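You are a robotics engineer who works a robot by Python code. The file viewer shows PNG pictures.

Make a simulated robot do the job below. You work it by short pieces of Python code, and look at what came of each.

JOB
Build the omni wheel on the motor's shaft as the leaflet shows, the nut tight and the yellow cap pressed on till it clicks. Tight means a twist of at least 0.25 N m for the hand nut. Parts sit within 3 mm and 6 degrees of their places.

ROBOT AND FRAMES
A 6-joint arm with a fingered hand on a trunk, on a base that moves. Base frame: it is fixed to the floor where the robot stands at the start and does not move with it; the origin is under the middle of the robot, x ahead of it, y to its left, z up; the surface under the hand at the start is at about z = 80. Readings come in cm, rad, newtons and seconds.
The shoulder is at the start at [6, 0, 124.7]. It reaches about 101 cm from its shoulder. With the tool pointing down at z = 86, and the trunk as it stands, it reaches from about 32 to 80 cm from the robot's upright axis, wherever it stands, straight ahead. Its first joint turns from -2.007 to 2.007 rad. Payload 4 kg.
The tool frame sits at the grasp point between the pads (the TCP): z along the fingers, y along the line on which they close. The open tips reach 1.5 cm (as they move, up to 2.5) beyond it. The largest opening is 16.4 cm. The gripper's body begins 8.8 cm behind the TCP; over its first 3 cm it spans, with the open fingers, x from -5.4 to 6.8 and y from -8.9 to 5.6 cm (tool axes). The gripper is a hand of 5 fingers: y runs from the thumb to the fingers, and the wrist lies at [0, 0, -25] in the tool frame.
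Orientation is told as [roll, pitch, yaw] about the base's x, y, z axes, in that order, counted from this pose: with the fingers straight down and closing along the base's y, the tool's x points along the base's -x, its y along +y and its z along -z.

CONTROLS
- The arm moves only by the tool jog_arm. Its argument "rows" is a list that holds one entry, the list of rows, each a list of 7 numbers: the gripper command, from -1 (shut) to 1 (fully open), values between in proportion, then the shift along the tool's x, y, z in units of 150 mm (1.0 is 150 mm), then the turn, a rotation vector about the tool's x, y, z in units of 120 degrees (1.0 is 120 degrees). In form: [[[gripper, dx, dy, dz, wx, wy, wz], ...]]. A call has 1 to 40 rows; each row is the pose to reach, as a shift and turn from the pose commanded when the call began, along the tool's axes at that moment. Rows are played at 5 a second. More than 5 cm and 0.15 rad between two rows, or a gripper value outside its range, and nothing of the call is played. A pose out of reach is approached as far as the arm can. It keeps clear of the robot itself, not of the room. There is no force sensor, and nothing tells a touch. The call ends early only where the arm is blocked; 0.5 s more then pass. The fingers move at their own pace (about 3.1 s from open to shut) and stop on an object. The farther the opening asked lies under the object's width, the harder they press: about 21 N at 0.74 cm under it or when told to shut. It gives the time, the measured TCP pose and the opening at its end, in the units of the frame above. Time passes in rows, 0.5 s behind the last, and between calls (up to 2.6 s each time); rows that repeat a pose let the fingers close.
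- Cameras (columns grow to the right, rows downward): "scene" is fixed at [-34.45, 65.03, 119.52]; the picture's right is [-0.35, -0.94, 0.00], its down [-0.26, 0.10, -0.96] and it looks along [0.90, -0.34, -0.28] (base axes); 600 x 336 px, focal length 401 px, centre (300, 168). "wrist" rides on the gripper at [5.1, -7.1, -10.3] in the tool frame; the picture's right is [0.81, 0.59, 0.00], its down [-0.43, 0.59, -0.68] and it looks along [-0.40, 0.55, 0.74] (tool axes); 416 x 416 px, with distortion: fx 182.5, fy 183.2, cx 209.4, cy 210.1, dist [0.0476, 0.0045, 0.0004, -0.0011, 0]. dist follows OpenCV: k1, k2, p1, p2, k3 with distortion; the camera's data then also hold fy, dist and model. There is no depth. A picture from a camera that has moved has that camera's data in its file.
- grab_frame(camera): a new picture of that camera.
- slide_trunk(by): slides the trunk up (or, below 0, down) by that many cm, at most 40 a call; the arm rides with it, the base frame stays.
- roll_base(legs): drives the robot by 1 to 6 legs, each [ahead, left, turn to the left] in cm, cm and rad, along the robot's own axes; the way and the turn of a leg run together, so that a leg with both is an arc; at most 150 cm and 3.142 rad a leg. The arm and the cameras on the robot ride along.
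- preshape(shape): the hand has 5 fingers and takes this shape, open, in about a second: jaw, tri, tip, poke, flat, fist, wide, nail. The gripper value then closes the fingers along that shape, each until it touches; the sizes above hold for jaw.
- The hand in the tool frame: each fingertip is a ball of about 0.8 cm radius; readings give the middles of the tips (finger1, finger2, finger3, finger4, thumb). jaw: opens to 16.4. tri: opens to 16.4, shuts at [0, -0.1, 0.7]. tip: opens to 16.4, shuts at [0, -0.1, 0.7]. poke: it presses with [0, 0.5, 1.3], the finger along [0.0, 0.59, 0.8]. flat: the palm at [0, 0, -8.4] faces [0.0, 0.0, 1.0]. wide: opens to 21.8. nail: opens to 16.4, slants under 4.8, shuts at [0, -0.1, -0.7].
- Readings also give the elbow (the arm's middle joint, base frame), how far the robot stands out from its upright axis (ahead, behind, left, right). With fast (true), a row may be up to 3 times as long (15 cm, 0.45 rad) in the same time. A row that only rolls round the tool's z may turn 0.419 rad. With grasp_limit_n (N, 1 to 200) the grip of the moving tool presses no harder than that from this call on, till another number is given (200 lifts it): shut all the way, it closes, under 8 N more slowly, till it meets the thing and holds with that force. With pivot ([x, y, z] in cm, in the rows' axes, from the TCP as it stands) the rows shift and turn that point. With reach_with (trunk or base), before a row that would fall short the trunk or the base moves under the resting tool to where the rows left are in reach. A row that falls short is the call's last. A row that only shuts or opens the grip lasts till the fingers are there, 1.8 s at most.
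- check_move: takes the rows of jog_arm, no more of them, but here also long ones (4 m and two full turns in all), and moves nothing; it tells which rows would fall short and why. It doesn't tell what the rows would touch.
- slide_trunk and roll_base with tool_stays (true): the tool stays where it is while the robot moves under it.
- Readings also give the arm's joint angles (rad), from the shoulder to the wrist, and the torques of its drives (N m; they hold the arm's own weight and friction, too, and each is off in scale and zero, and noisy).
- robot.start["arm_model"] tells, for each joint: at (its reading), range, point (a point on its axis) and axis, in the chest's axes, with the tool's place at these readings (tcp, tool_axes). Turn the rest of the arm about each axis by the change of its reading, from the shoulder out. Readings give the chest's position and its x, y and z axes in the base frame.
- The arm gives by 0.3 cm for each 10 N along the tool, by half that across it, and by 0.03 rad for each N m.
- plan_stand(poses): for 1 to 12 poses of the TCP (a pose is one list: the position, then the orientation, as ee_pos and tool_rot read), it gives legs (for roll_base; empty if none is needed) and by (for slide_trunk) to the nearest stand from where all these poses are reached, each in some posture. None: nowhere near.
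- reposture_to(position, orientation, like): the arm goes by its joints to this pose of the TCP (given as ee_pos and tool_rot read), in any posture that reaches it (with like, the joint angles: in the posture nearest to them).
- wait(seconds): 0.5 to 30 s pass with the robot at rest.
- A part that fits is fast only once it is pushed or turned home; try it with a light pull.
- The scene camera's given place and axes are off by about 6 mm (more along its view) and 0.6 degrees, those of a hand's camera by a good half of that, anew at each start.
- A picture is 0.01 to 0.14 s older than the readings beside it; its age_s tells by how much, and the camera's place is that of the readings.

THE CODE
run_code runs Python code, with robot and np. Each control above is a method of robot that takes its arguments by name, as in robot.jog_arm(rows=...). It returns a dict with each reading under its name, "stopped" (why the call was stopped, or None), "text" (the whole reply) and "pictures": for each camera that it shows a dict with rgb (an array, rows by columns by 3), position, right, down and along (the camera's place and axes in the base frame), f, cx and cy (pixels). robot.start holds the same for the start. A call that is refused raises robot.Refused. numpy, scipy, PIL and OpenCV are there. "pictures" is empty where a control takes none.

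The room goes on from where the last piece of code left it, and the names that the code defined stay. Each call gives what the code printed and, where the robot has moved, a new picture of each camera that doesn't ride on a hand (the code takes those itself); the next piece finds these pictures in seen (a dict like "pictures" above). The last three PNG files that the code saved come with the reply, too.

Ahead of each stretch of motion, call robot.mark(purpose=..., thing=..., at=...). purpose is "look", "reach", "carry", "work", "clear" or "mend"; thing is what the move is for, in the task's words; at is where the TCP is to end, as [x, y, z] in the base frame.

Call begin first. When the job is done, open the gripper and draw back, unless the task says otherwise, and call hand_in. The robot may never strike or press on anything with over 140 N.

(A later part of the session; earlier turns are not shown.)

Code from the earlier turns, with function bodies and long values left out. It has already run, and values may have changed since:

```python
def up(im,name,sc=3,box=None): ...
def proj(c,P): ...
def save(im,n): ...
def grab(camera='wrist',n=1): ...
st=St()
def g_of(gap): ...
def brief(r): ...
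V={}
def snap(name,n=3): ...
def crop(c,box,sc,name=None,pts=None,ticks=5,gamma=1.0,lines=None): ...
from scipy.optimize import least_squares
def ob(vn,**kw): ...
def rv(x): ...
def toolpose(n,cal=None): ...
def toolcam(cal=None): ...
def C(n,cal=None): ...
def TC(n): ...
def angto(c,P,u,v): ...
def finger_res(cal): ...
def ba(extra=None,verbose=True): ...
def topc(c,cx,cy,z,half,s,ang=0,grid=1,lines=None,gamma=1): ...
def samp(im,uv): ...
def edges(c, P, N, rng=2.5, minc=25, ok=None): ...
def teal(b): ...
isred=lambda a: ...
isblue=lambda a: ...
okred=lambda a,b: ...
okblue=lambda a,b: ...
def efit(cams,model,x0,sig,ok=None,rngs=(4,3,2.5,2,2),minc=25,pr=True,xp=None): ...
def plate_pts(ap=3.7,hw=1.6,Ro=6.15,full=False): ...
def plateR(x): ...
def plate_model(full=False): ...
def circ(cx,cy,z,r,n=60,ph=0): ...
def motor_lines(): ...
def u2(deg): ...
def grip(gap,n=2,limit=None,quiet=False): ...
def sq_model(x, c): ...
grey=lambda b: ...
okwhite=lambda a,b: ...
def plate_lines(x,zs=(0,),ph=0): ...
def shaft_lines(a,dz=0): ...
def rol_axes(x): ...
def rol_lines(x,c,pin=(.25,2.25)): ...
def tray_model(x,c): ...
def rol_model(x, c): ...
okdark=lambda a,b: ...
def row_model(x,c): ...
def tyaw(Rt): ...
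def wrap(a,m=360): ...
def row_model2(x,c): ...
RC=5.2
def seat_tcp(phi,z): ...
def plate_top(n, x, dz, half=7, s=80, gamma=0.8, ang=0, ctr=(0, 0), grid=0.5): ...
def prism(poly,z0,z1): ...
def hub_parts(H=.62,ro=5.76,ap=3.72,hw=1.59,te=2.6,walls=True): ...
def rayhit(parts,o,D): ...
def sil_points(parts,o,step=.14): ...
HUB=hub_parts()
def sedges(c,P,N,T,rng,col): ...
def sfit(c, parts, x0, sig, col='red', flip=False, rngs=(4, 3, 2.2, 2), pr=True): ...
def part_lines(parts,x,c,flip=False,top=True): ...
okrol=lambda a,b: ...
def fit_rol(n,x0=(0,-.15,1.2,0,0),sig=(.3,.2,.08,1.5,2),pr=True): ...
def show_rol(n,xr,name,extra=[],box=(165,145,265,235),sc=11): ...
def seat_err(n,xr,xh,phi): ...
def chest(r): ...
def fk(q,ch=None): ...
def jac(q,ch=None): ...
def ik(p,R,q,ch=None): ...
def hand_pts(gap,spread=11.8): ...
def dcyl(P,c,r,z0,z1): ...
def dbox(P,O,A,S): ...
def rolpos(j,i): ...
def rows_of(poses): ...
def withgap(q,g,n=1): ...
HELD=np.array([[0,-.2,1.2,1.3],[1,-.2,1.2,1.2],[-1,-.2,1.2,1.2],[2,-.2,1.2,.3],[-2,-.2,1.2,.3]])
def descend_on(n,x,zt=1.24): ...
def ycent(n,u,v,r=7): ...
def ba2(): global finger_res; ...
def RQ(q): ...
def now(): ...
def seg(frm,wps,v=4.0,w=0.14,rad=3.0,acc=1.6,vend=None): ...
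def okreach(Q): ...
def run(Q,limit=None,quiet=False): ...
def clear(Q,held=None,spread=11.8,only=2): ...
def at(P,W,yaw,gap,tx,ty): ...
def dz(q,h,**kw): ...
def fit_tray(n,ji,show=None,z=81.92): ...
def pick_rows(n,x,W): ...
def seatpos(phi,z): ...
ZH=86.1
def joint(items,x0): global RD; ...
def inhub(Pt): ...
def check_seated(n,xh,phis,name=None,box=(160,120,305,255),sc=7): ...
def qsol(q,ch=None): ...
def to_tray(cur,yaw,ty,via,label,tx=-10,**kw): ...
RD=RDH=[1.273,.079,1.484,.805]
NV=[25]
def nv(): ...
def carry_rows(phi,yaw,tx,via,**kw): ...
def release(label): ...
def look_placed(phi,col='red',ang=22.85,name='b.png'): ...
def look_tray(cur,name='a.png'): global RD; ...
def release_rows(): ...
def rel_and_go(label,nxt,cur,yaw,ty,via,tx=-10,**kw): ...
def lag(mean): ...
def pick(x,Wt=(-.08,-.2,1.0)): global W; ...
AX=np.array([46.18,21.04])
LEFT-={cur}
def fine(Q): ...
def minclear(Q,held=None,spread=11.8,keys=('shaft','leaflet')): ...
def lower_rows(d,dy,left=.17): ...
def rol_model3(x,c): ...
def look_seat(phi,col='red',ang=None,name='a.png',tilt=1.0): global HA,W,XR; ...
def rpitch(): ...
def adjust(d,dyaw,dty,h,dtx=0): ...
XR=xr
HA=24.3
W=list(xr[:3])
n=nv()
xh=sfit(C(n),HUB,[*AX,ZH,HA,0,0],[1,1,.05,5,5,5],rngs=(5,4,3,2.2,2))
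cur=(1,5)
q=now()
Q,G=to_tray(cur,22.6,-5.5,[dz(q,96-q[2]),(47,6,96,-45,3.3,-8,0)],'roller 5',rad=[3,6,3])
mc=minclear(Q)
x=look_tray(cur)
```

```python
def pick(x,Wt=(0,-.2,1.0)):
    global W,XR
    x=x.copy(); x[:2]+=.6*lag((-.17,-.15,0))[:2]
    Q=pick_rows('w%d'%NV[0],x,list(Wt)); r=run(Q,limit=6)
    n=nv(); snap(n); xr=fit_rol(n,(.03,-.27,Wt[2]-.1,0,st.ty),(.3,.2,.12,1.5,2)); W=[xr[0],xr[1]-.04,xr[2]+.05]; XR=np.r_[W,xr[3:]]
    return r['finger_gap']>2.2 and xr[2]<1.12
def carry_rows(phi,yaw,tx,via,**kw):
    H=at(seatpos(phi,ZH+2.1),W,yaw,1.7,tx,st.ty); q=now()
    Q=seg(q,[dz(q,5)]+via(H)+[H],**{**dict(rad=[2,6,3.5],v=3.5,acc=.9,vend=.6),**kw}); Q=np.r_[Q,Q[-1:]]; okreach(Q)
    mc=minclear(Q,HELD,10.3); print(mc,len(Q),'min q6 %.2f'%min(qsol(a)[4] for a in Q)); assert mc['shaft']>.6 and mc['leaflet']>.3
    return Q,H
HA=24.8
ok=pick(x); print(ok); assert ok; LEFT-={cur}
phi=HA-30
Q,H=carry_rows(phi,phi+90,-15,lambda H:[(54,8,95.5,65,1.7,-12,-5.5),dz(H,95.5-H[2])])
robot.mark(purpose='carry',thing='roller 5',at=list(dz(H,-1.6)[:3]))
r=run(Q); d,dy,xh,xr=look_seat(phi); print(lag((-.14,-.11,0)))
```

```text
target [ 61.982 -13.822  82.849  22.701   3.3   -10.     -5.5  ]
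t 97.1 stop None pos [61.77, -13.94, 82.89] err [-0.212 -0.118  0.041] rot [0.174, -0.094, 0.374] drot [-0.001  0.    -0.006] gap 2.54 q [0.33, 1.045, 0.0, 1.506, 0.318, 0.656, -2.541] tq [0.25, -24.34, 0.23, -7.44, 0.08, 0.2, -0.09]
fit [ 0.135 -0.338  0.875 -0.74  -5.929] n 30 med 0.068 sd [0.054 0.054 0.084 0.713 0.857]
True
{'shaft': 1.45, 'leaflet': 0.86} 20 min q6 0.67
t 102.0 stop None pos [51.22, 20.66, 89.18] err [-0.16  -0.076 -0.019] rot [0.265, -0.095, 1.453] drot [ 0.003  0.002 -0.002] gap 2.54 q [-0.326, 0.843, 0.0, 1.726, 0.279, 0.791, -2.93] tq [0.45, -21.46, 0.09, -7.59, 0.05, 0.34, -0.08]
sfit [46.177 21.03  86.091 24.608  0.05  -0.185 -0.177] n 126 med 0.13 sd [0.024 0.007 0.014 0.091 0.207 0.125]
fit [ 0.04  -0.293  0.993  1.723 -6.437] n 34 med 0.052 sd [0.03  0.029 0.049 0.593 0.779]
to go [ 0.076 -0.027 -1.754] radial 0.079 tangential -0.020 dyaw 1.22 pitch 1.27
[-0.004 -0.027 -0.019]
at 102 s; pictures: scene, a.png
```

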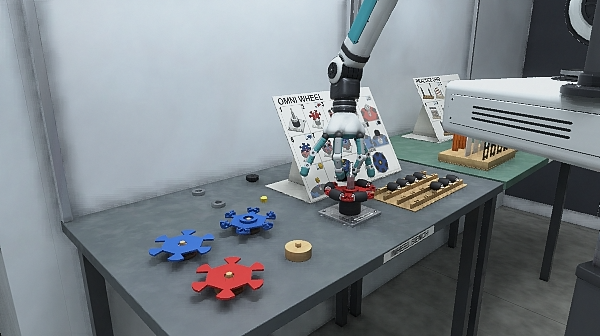

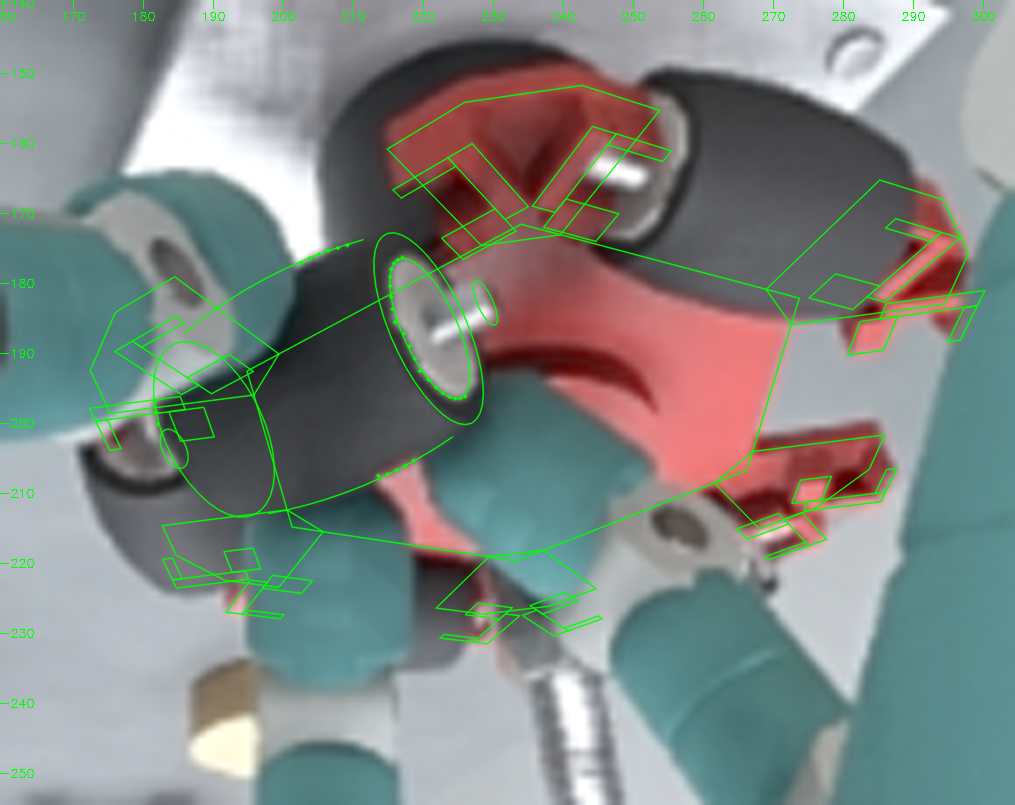

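```python
def enter(d,dy,h=-.75):
    dd=.8*d; dd[:2]+=.5*lag((-.14,-.11,0))[:2]; pt=rpitch()
    q=adjust(dd,np.clip(.7*(dy-.4),-3,3),0 if abs(pt)<2 else -.7*pt,0)
    return run(np.array([dz(q,-.05),dz(q,.35*h),dz(q,.75*h),dz(q,h)]))
def finish(d,left=.22):
    q=adjust(.5*d,0,0,0); h=d[2]+left
    return run(np.array([dz(q,.3*h),dz(q,.7*h),dz(q,h)]))
def level(xh): return np.hypot(*xh[4:6])<1.5
def place(d,dy,phi,col='red'):
    enter(d,dy); d,dy,xh,xr=look_seat(phi,col,tilt=3,name='b.png')
    if level(xh) and np.linalg.norm(d[:2])<.22:
        finish(d); d,dy,xh,xr=look_seat(phi,col,tilt=3)
    else: print('HOLD')
    return d,dy,xh,xr
d,dy,xh,xr=place(d,dy,phi)
```

```text
t 103.2 stop None pos [51.22, 20.54, 88.48] err [-0.22  -0.16   0.031] rot [0.266, -0.095, 1.463] drot [ 0.003  0.003 -0.002] gap 2.59 q [-0.326, 0.86, 0.0, 1.717, 0.278, 0.785, -2.937] tq [-0.06, -22.19, 0.22, -7.71, 0.03, 0.34, -0.01]
sfit [45.969 21.019 85.918 25.091 -1.441  0.585 -0.24 ] n 100 med 0.13 sd [0.05  0.013 0.048 0.1   0.318 0.233]
fit [ 0.067 -0.305  0.941  0.594 -7.15 ] n 35 med 0.094 sd [0.038 0.032 0.069 0.723 0.711]
to go [-0.14   0.094 -1.427] radial -0.147 tangential 0.082 dyaw -0.09 pitch 1.71
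HOLD
at 103 s; pictures: scene, b.png
```

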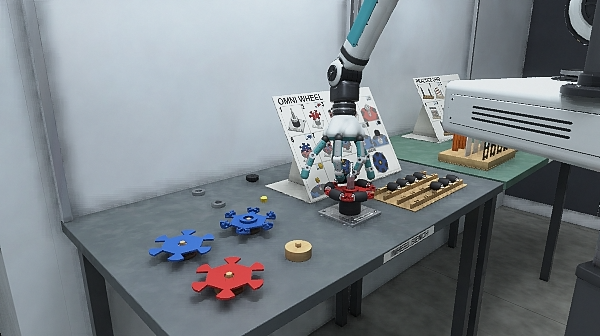

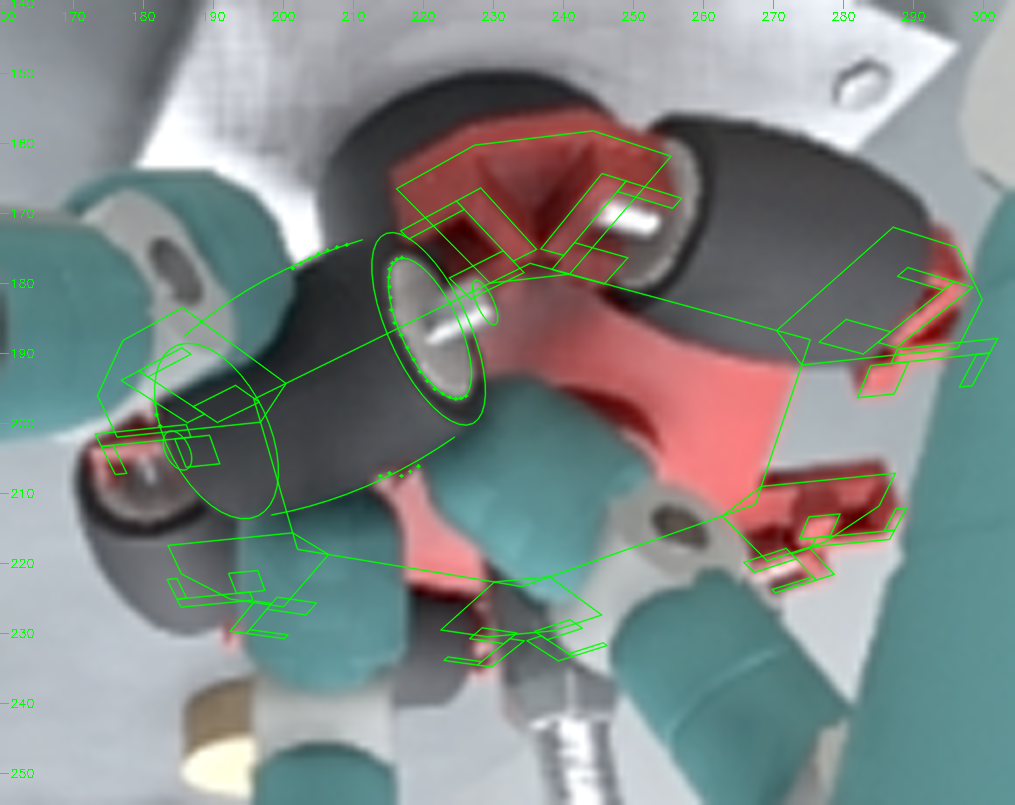

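```python
SEATED=[-67.15,112.85,52.85,172.85]
def wfit(n,x0,sig,col,seated,zc,pr=True):
    c=C(n); x=np.r_[x0[:6],0.]; xp=x.copy(); sig=np.r_[sig,.15]
    R=plateR(x); o=R.T@(c['pos']-x[:3]); P,N,T=sil_points(HUB,o)
    ks=[30+60*round((ph-x[3]-30)/60) for ph in seated]
    # drop hub edges hidden by a seated roller
    D=P-o; L=np.linalg.norm(D,axis=1); D=D/L[:,None]; hid=np.zeros(len(P),bool)
    for k in ks:
        S=np.r_[RC*u2(k),.35]; a=np.r_[u2(k+90),0]
        for back in np.arange(.25,4,.12):
            X=P-D*back-S; s=X@a; hid|=(np.abs(s)<1.55)&(np.linalg.norm(X-s[:,None]*a,axis=1)<1.42-.08*s*s)
    P,N,T=P[~hid],N[~hid],T[~hid]
    RP=[rol_model3(np.r_[RC*u2(k),.35,k+90,0],dict(pos=o)) for k in ks]
    if RP: P2,N2,T2=[np.concatenate([r[i] for r in RP]) for i in range(3)]
    for rg in (4,3,2.2,2):
        R=plateR(x); m,nn,g=sedges(c,P@R.T+x[:3],N@R.T,T@R.T,rg,col)
        if RP: m2,n2,g2=edges(c,P2@R.T+x[:3],(N2@R.T,T2@R.T),rg,25,okrol2)
        def f(x):
            R=plateR(x); r=[(np.sum((proj(c,P[g]@R.T+x[:3])-m[g])*nn[g],1)+x[6])/.5]
            if RP: r.append(np.sum((proj(c,P2[g2]@R.T+x[:3])-m2[g2])*n2[g2],1)/1.1)
            e=(x-xp)/sig; e[2]=(x[2]-zc-.04*np.sqrt(x[4]**2+x[5]**2+.25)+.02)/sig[2]
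            return np.concatenate(r+[np.repeat(e/3,9)])
        s=least_squares(f,x,loss='cauchy',f_scale=1.2,x_scale=sig); x=s.x
    if pr: print('wfit',x,'n',g.sum(),g2.sum() if RP else 0,'sd',np.sqrt(np.diag(np.linalg.pinv(s.jac.T@s.jac)))[:6])
    return x
okrol2=lambda a,b:(a.max(1)<125)&(np.ptp(a,axis=1)<14)&~teal(b)&(b.max(1)>a.max(1)+25)
def zcen(n): return ZH+(toolpose(n,dict(v={}))[0][2]-V[n]['ee'][2])/2
for k in range(NV[0]-1,NV[0]+1):
    n='w%d'%k; xh=wfit(n,[*AX,ZH,24.8,0,0],[.1,.1,.03,2,2,2],'red',SEATED,zcen(n)); xr=fit_rol(n,(.05,-.3,.97,1,-6.5),(.3,.2,.05,2,2)); d,dy=seat_err(n,xr,xh,phi)
show_rol(n,xr,'a.png',part_lines(HUB,xh,C(n)),box=(160,140,305,255),sc=7)
```

```text
wfit [46.143 21.041 86.035 24.792 -0.202  0.124 -0.129] n 122 158 sd [0.028 0.01  0.018 0.121 0.203 0.147]
fit [ 0.041 -0.294  0.991  1.726 -6.461] n 34 med 0.054 sd [0.025 0.023 0.038 0.555 0.731]
to go [ 0.045  0.003 -1.836] radial 0.044 tangential 0.007 dyaw 1.40 pitch 1.30
wfit [46.127 20.991 86.099 25.133 -0.355  0.07  -0.221] n 100 164 sd [0.028 0.011 0.017 0.134 0.188 0.145]
fit [ 0.061 -0.3    0.952  0.68  -7.059] n 35 med 0.101 sd [0.027 0.024 0.046 0.6   0.669]
to go [ 0.024  0.056 -1.2  ] radial 0.019 tangential 0.058 dyaw 0.05 pitch 1.65
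at 103 s; pictures: a.png
```

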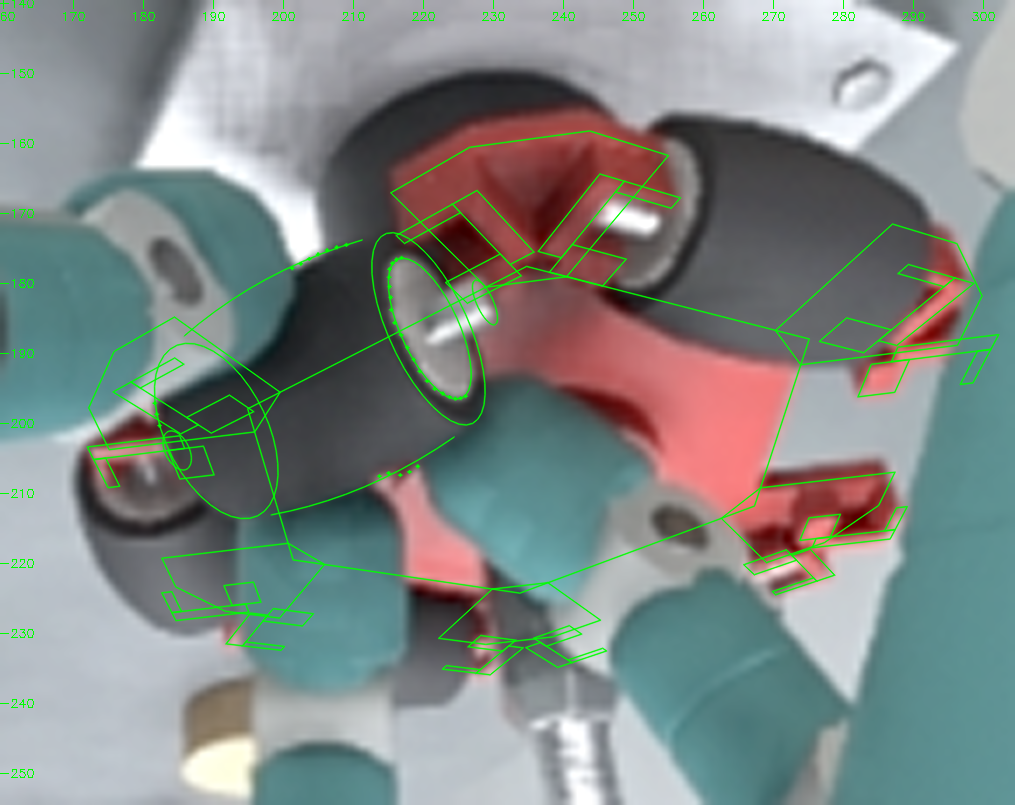

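```python
def look_seat(phi,col='red',name='a.png',tilt=2.0):
    global W,XR,HA
    n=nv(); c=snap(n)
    xh=wfit(n,[*AX,ZH,HA,0,0],[.1,.1,.03,2,tilt,tilt],col,SEATED,zcen(n)); HA=xh[3]
    xr=fit_rol(n,XR,(.3,.2,.05,2,2)); XR=xr; W=list(xr[:3]); d,dy=seat_err(n,xr,xh,phi)
    show_rol(n,xr,name,part_lines(HUB,xh,C(n)),box=(160,140,305,255),sc=7)
    return d,dy,xh,xr
XR=xr; HA=xh[3]
finish(d); d,dy,xh,xr=look_seat(phi,tilt=3)
```

```text
t 104.3 stop None pos [51.45, 20.59, 87.59] err [-0.001 -0.139  0.121] rot [0.266, -0.095, 1.463] drot [ 0.003  0.003 -0.002] gap 2.56 q [-0.328, 0.883, 0.0, 1.705, 0.281, 0.775, -2.943] tq [0.21, -22.63, 0.19, -7.3, 0.04, 0.27, -0.06]
wfit [46.172 21.03  86.108 24.907 -0.204  0.149 -0.099] n 76 167 sd [0.024 0.016 0.016 0.14  0.178 0.143]
fit [ 0.069 -0.312  0.985  1.036 -5.94 ] n 38 med 0.082 sd [0.027 0.025 0.04  0.524 0.695]
to go [-0.092  0.015 -0.242] radial -0.093 tangential 0.007 dyaw 0.41 pitch 0.64
at 104 s; pictures: scene, a.png
```

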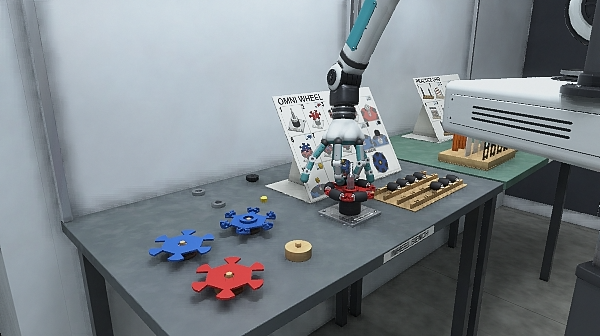

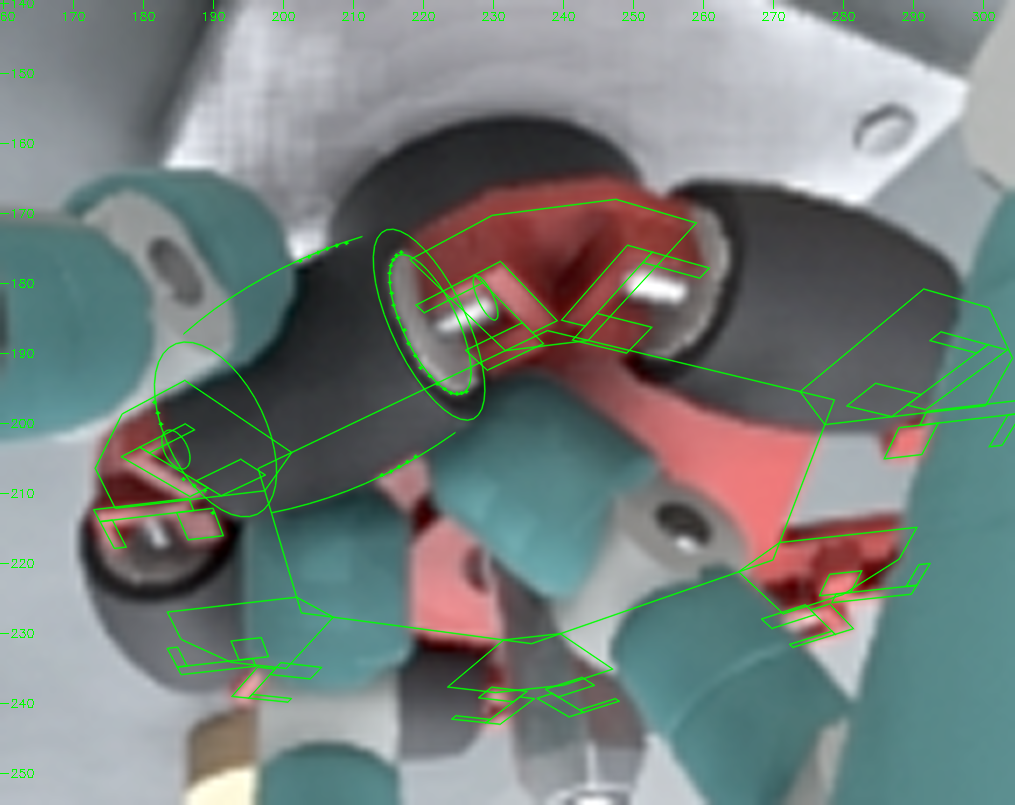

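```python
def rel_and_go(label,nxt,cur,yaw,ty,via,col='red',tx=-10,**kw):
    q=now(); robot.mark(purpose='clear',thing=label,at=list(q[:3]))
    run(release_rows(),quiet=True); SEATED.append(phi)
    n=nv(); snap(n); xh=wfit(n,[*AX,ZH,HA,0,0],[.1,.1,.03,2,2,2],col,SEATED[:-1],zcen(n)); check_seated(n,xh,[phi],'b.png',box=(160,140,305,255),sc=6)
    Q,G=to_tray(cur,yaw,ty,via(now()),nxt,tx,**kw)
    mc=minclear(Q); print(mc,len(Q),'min q6 %.2f'%min(qsol(a)[4] for a in Q)); assert mc['shaft']>.6 and mc['leaflet']>.3
    robot.mark(purpose='reach',thing=nxt,at=list(G[:3])); run(Q)
    V['s']=grab('scene',3); crop(C('s'),(305,150,480,225),7,'c.png',gamma=.7,ticks=20)
    return look_tray(cur)
cur=(0,5)
x=rel_and_go('roller 5','roller 6',cur,22.6,0,lambda q:[dz(q,95-q[2]),(52.5,8,95,60,3.3,-12,-3)],rad=[3,6,3])
```

```text
wfit [46.136 20.871 86.126 24.872 -0.083  0.128 -0.105] n 92 177 sd [0.021 0.015 0.015 0.145 0.165 0.138]
seat -5: radial -0.02 tang 0.03 up 0.04 yaw -0.3 pitch 0.1 n 64
shaft [1.3, 1.3, 1.7, 3.0, 5.3, 8.2, 11.4, 14.6, 17.9, 21.4, 25.0, 28.7, 31.9, 32.9, 32.9, 32.9]
wheel [-0.3, 1.1, 4.2, 5.7, 6.4, 7.3, 9.2, 11.7, 14.4, 17.5, 20.8, 24.2, 27.1, 27.6, 27.5, 27.4]
rows [5.7, 7.2, 9.9, 10.3, 10.6, 10.4, 9.3, 8.7, 8.0, 7.5, 6.6, 5.7, 4.6, 2.6, 1.3, 0.8]
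{'shaft': 1.34, 'leaflet': 3.5} 16 min q6 0.67
t 110.1 stop None pos [54.42, -17.28, 85.67] err [-0.27  -0.248 -0.01 ] rot [0.176, 0.004, 0.399] drot [-0.     0.004  0.005] gap 3.31 q [0.401, 0.911, 0.0, 1.693, 0.195, 0.674, -2.532] tq [-0.34, -22.94, 0.06, -7.31, 0.04, 0.15, 0.01]
fit [ 54.63  -16.957  81.86   22.196  -0.   ] n 52 med 0.125 sd [0.009 0.007 0.002 0.379 0.01 ]
vs nominal [ 0.071  0.207 -0.   ] in tool [-0.246 -0.64   3.905]
at 110 s; pictures: scene, b.png, c.png, a.png
```

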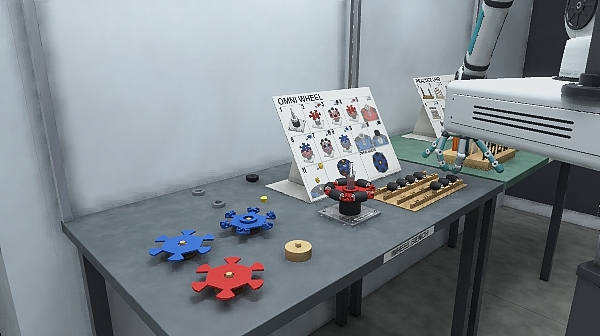

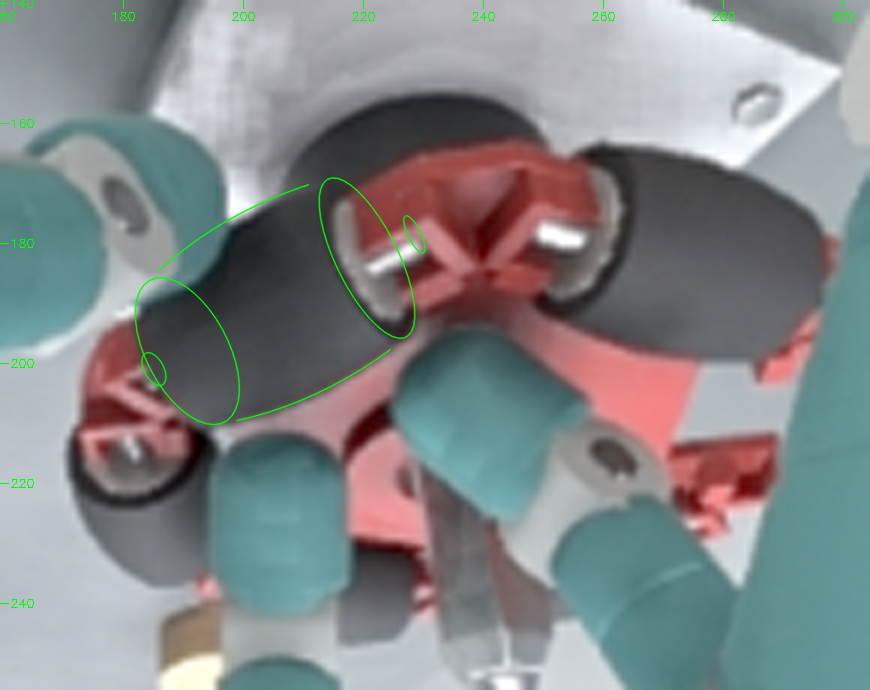

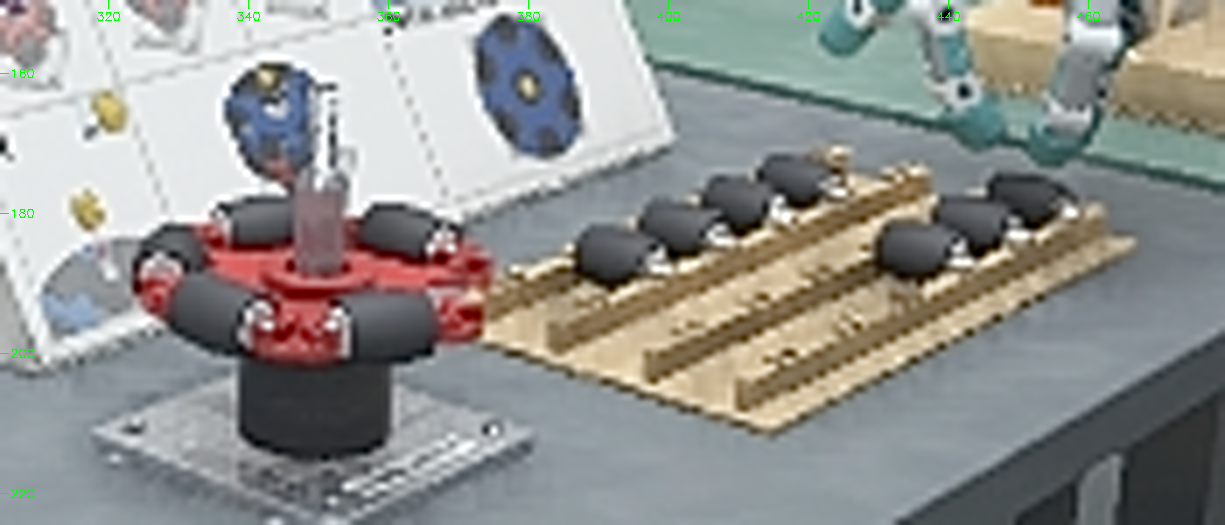

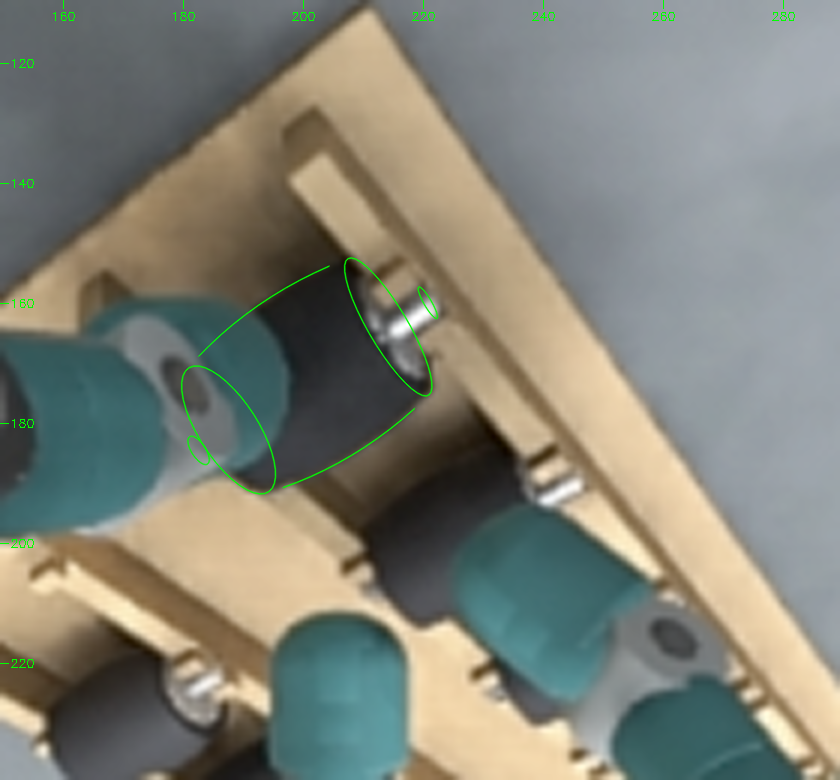

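```python
ok=pick(x,(0,-.2,1.05)); print(ok); assert ok; LEFT-={cur}
phi=HA-150
Q,H=carry_rows(phi,phi+90,-8,lambda H:[(45,6,94,-15,1.7,-8,0),dz(H,94-H[2])],rad=[2,6,3])
robot.mark(purpose='carry',thing='roller 6',at=list(dz(H,-1.6)[:3]))
r=run(Q); d,dy,xh,xr=look_seat(phi); print(lag((-.14,-.11,0)))
```

```text
target [ 54.842 -16.879  82.791  22.256   3.3   -10.      0.   ]
t 112.9 stop None pos [54.68, -17.17, 82.95] err [-0.162 -0.291  0.159] rot [0.178, 0.003, 0.389] drot [0.002 0.004 0.001] gap 2.45 q [0.398, 0.981, 0.0, 1.655, 0.206, 0.644, -2.531] tq [0.31, -21.58, 0.06, -6.25, -0.14, 0.2, -0.01]
fit [ 0.177 -0.253  0.898  0.081 -0.238] n 30 med 0.073 sd [0.045 0.047 0.068 0.72  0.913]
True
{'shaft': 0.97, 'leaflet': 7.4} 19 min q6 0.18
t 117.4 stop None pos [43.42, 16.97, 89.32] err [-0.146  0.047  0.141] rot [0.137, 0.002, -0.612] drot [-0.001  0.003  0.   ] gap 2.37 q [-0.374, 0.59, 0.0, 2.265, 0.428, 0.19, -1.002] tq [0.53, -16.79, 0.09, -5.21, -0.02, 0.03, -0.05]
wfit [46.174 21.108 86.082 24.919 -0.009 -0.135 -0.026] n 102 211 sd [0.016 0.015 0.019 0.126 0.193 0.175]
fit [ 0.222 -0.303  0.949 -2.689 -1.813] n 34 med 0.142 sd [0.026 0.024 0.038 0.565 0.777]
to go [-0.026 -0.08  -2.029] radial 0.080 tangential 0.025 dyaw -3.03 pitch 1.59
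[0.021 0.101 0.111]
at 117 s; pictures: scene, a.png
```

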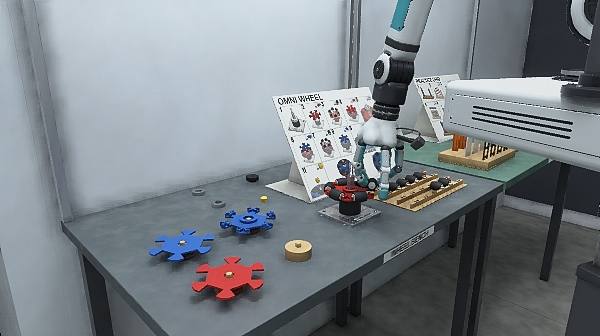

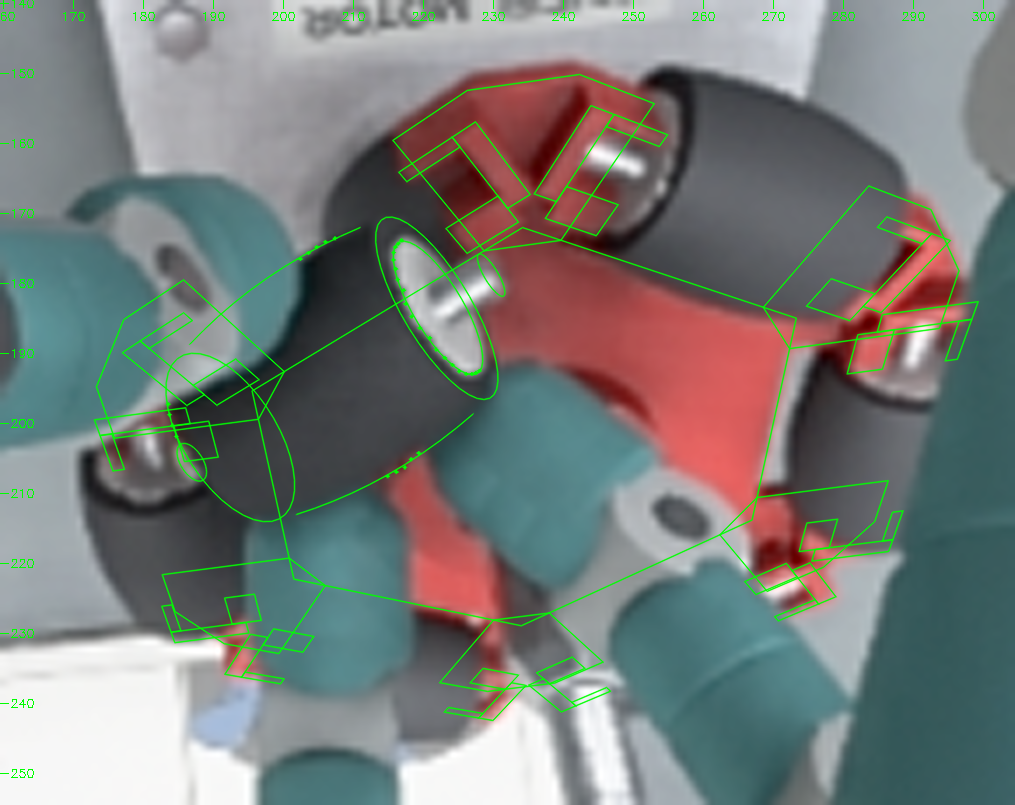

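```python
def enter(d,dy):
    h=d[2]+1.1
    dd=.8*d; dd[:2]+=.5*lag((-.14,-.11,0))[:2]; pt=rpitch(); dty=0 if abs(pt)<1.5 else -.7*pt
    q=adjust(dd,np.clip(.8*(dy-.3),-3,3),dty,0)
    return run(np.array([dz(q,.05*h),dz(q,.3*h),dz(q,.65*h),dz(q,.9*h),dz(q,h)]))
def place(d,dy,phi,col='red',left=.22):
    enter(d,dy); d,dy,xh,xr=look_seat(phi,col,tilt=3,name='b.png')
    if level(xh) and np.linalg.norm(d[:2])<.22:
        finish(d,left); d,dy,xh,xr=look_seat(phi,col,tilt=3)
    else: print('HOLD')
    return d,dy,xh,xr
d,dy,xh,xr=place(d,dy,phi,left=.3)
```

```text
t 118.6 stop None pos [43.33, 16.78, 88.34] err [-0.212 -0.128  0.085] rot [0.139, -0.02, -0.661] drot [-0.001 -0.     0.001] gap 2.38 q [-0.387, 0.613, 0.0, 2.272, 0.408, 0.136, -0.927] tq [0.02, -16.77, 0.22, -5.26, 0.01, -0.14, -0.09]
wfit [46.191 21.17  86.127 25.14   0.172 -0.179  0.117] n 87 200 sd [0.018 0.014 0.018 0.155 0.214 0.186]
fit [ 0.192 -0.268  1.009 -2.726 -2.243] n 37 med 0.116 sd [0.03  0.029 0.049 0.563 0.714]
to go [ 0.033 -0.054 -1.031] radial 0.026 tangential 0.058 dyaw -0.20 pitch 0.81
t 119.5 stop None pos [43.4, 16.77, 87.64] err [-0.158 -0.111  0.117] rot [0.136, -0.019, -0.661] drot [-0.003  0.002  0.001] gap 2.39 q [-0.387, 0.635, 0.0, 2.265, 0.452, 0.124, -0.97] tq [0.25, -17.08, 0.21, -5.67, -0.11, -0.17, -0.05]
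wfit [46.245 21.176 86.054 25.829  0.236 -0.283  0.057] n 74 185 sd [0.022 0.014 0.02  0.16  0.225 0.214]
fit [ 0.172 -0.246  1.002 -2.964 -0.675] n 38 med 0.084 sd [0.023 0.022 0.035 0.531 0.724]
to go [ 0.01  -0.012 -0.368] radial 0.005 tangential 0.015 dyaw 0.53 pitch -0.82
at 120 s; pictures: scene, b.png, a.png
```

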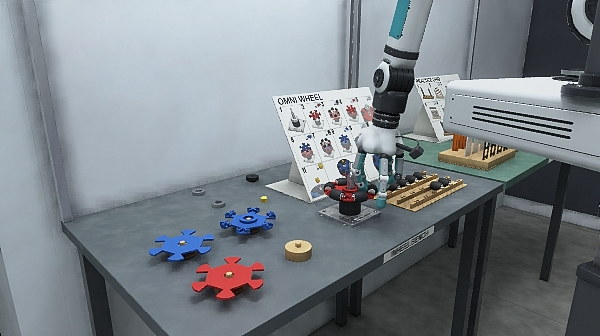

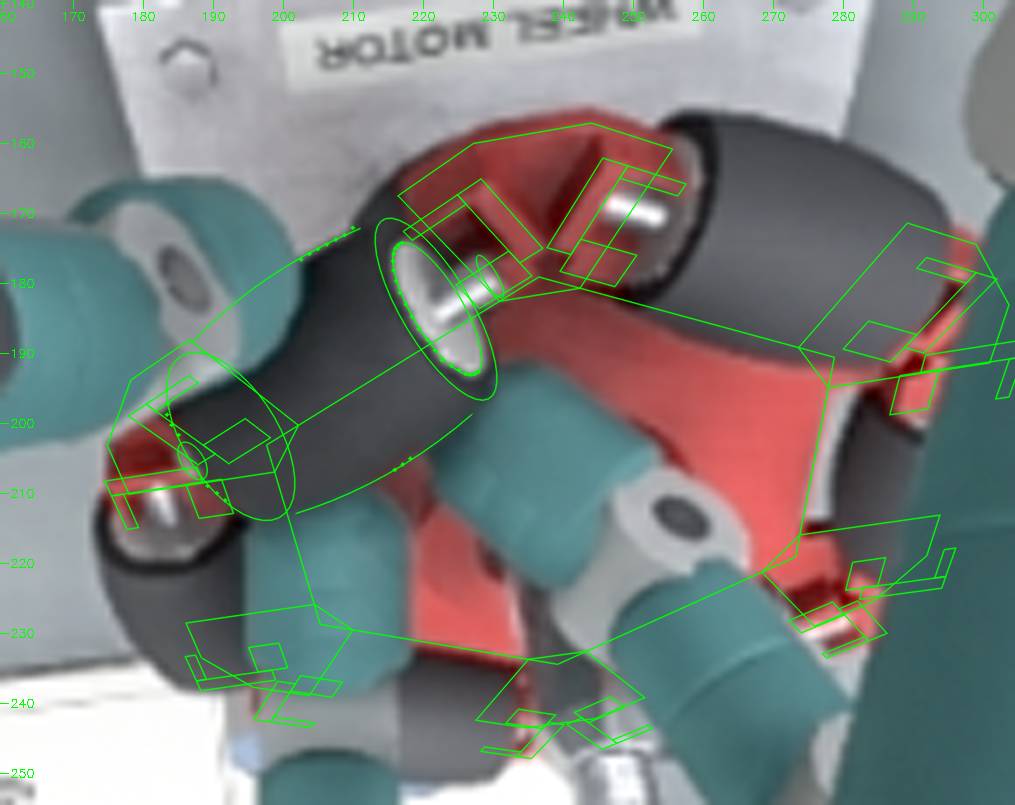

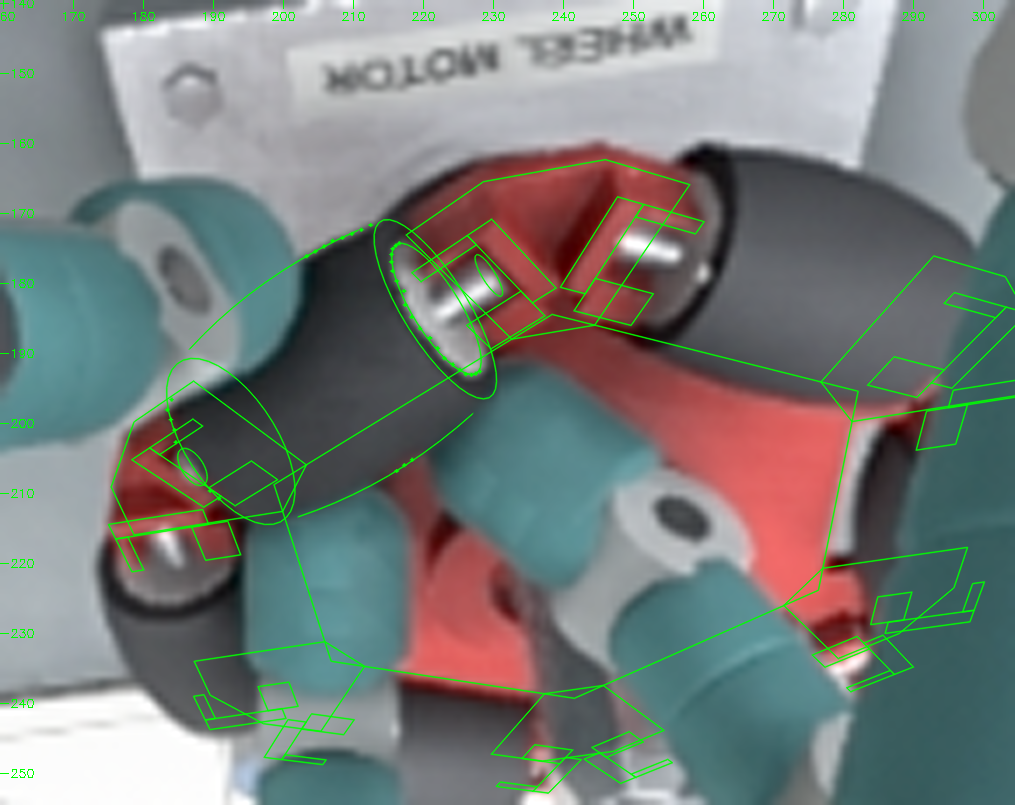

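```python
q=now(); robot.mark(purpose='clear',thing='roller 6',at=list(q[:3]))
run(np.array([dz(q,-.08),dz(q,-.08,gap=3.3),dz(q,.15,gap=3.3)]),quiet=True); SEATED.append(phi)
q=now()
Q=seg(q,[dz(q,95.5-q[2],ty=0,tx=-5),(43.5,22.5,97,-30,11,0,0)],rad=3,acc=1.3,vend=1.3); print(minclear(Q))
robot.mark(purpose='reach',thing='red cover',at=[26,56,83])
run(Q); n=nv(); c=snap(n,5)
xh=wfit(n,[*AX,ZH,HA,0,0],[.1,.1,.03,2,2,2],'red',SEATED,zcen(n)); check_seated(n,xh,SEATED)
xm=efit([C(n)],sq_model,[*AX,80.68,22.85,5.45],[1,1,1,3,.001],okwhite)
crop(c,(130,70,290,220),7,'a.png',gamma=.7,ticks=20)
u,v=proj(C(n),np.r_[AX,90]).astype(int)
crop(c,(u-22,v-30,u+22,v+30),18,'b.png',gamma=.8,lines=[proj(C(n),circ(*xm[:2],z,r_,6,22.85)) for z,r_ in ((89.6,.9),)])
```

```text
{'shaft': 0.68, 'leaflet': 12.82}
t 123.5 stop None pos [43.32, 22.6, 97.02] err [-0.18  0.1   0.02] rot [0.005, 0.001, -0.519] drot [ 0.005 -0.002  0.005] gap 7.18 q [-0.539, 0.454, 0.0, 2.14, 0.002, 0.545, -0.513] tq [0.68, -15.86, 0.17, -7.73, -0.04, 0.04, -0.07]
wfit [46.164 21.001 86.041 25.604  0.257  0.512 -0.143] n 210 416 sd [0.015 0.008 0.036 0.11  0.279 0.276]
seat -64: radial -0.09 tang -0.01 up 0.08 yaw 0.5 pitch 2.4 n 38
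seat 116: radial 0.02 tang -0.05 up -0.06 yaw -1.1 pitch -0.3 n 81
seat 56: radial 0.03 tang -0.04 up -0.06 yaw -0.8 pitch -0.4 n 84
seat 176: radial 0.12 tang 0.16 up 0.66 yaw -0.7 pitch 3.2 n 63
seat -4: radial 0.03 tang 0.02 up -0.03 yaw -0.7 pitch -0.7 n 65
seat -124: radial -0.04 tang 0.07 up -0.05 yaw -0.2 pitch 2.3 n 49
fit [46.184 21.023 80.548 22.947  5.45 ] n 49 med 0.066 sd [0.014 0.013 0.058 0.107 0.001]
at 124 s; pictures: scene, a.png, b.png
```

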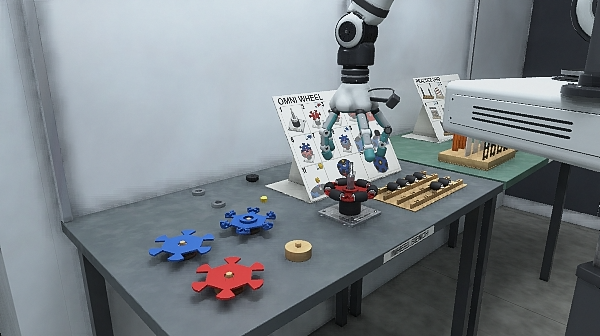

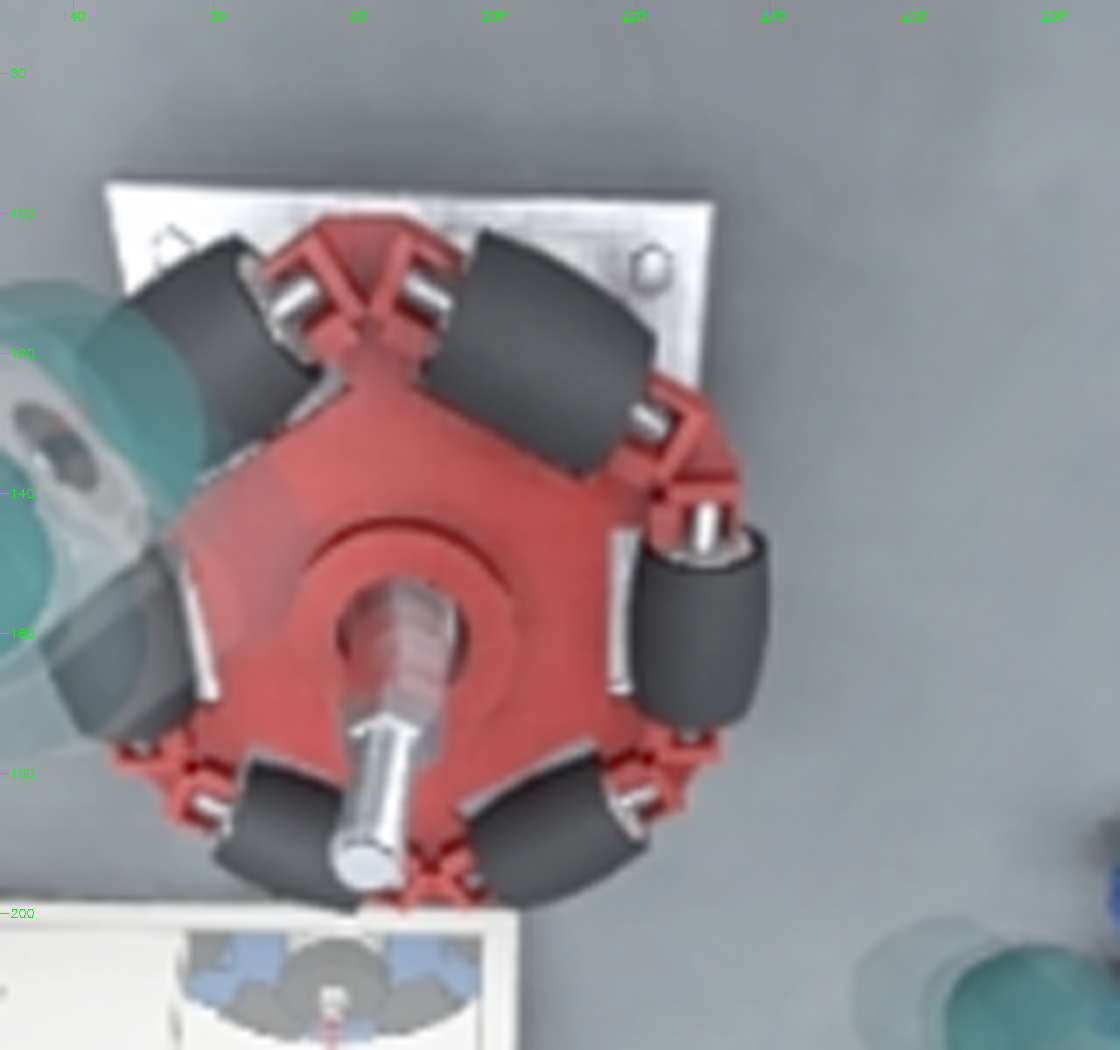

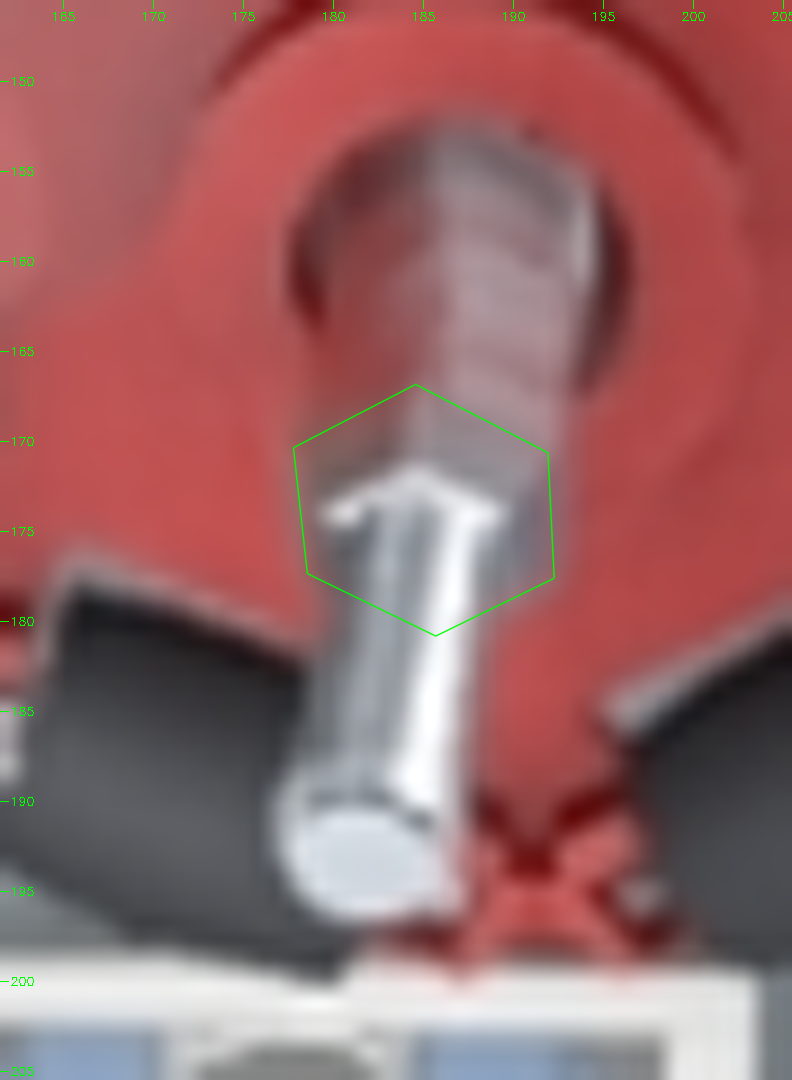

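```python
c=snap(n,5)
xh=wfit(n,[*AX,ZH,HA,0,0],[.1,.1,.03,2,2,2],'red',[s for s in SEATED if abs(s-172.85)>1],zcen(n)); check_seated(n,xh,SEATED,'a.png',box=(140,90,250,205),sc=10)
V['s']=grab('scene',5); cs=C('s')
L=sum([rol_lines(np.r_[seatpos(ph,86.42),ph+90,0,RD],cs,(.25,2.15)) for ph in (175.6,115.6)],[])
save(np.vstack([crop(cs,(315,170,385,210),16,gamma=.6,ticks=20),crop(cs,(315,170,385,210),16,gamma=.6,ticks=20,lines=L)]),'c.png')
crop(c,(170,90,240,150),16,'b.png',gamma=.6)
```

```text
wfit [46.165 21.015 86.021 25.488  0.182  0.208 -0.184] n 214 361 sd [0.016 0.008 0.036 0.127 0.287 0.298]
seat -65: radial -0.10 tang -0.06 up 0.19 yaw 0.1 pitch 1.1 n 58
seat 115: radial 0.01 tang -0.04 up -0.04 yaw -1.0 pitch -0.3 n 79
seat 55: radial 0.03 tang -0.03 up -0.06 yaw -0.7 pitch -0.4 n 85
seat 175: radial 0.14 tang 0.22 up 0.83 yaw -0.6 pitch 3.8 n 58
seat -5: radial 0.04 tang 0.02 up -0.04 yaw -1.0 pitch -1.1 n 65
seat -125: radial -0.03 tang 0.11 up -0.10 yaw -0.4 pitch 1.6 n 53
at 124 s; pictures: a.png, c.png, b.png
```

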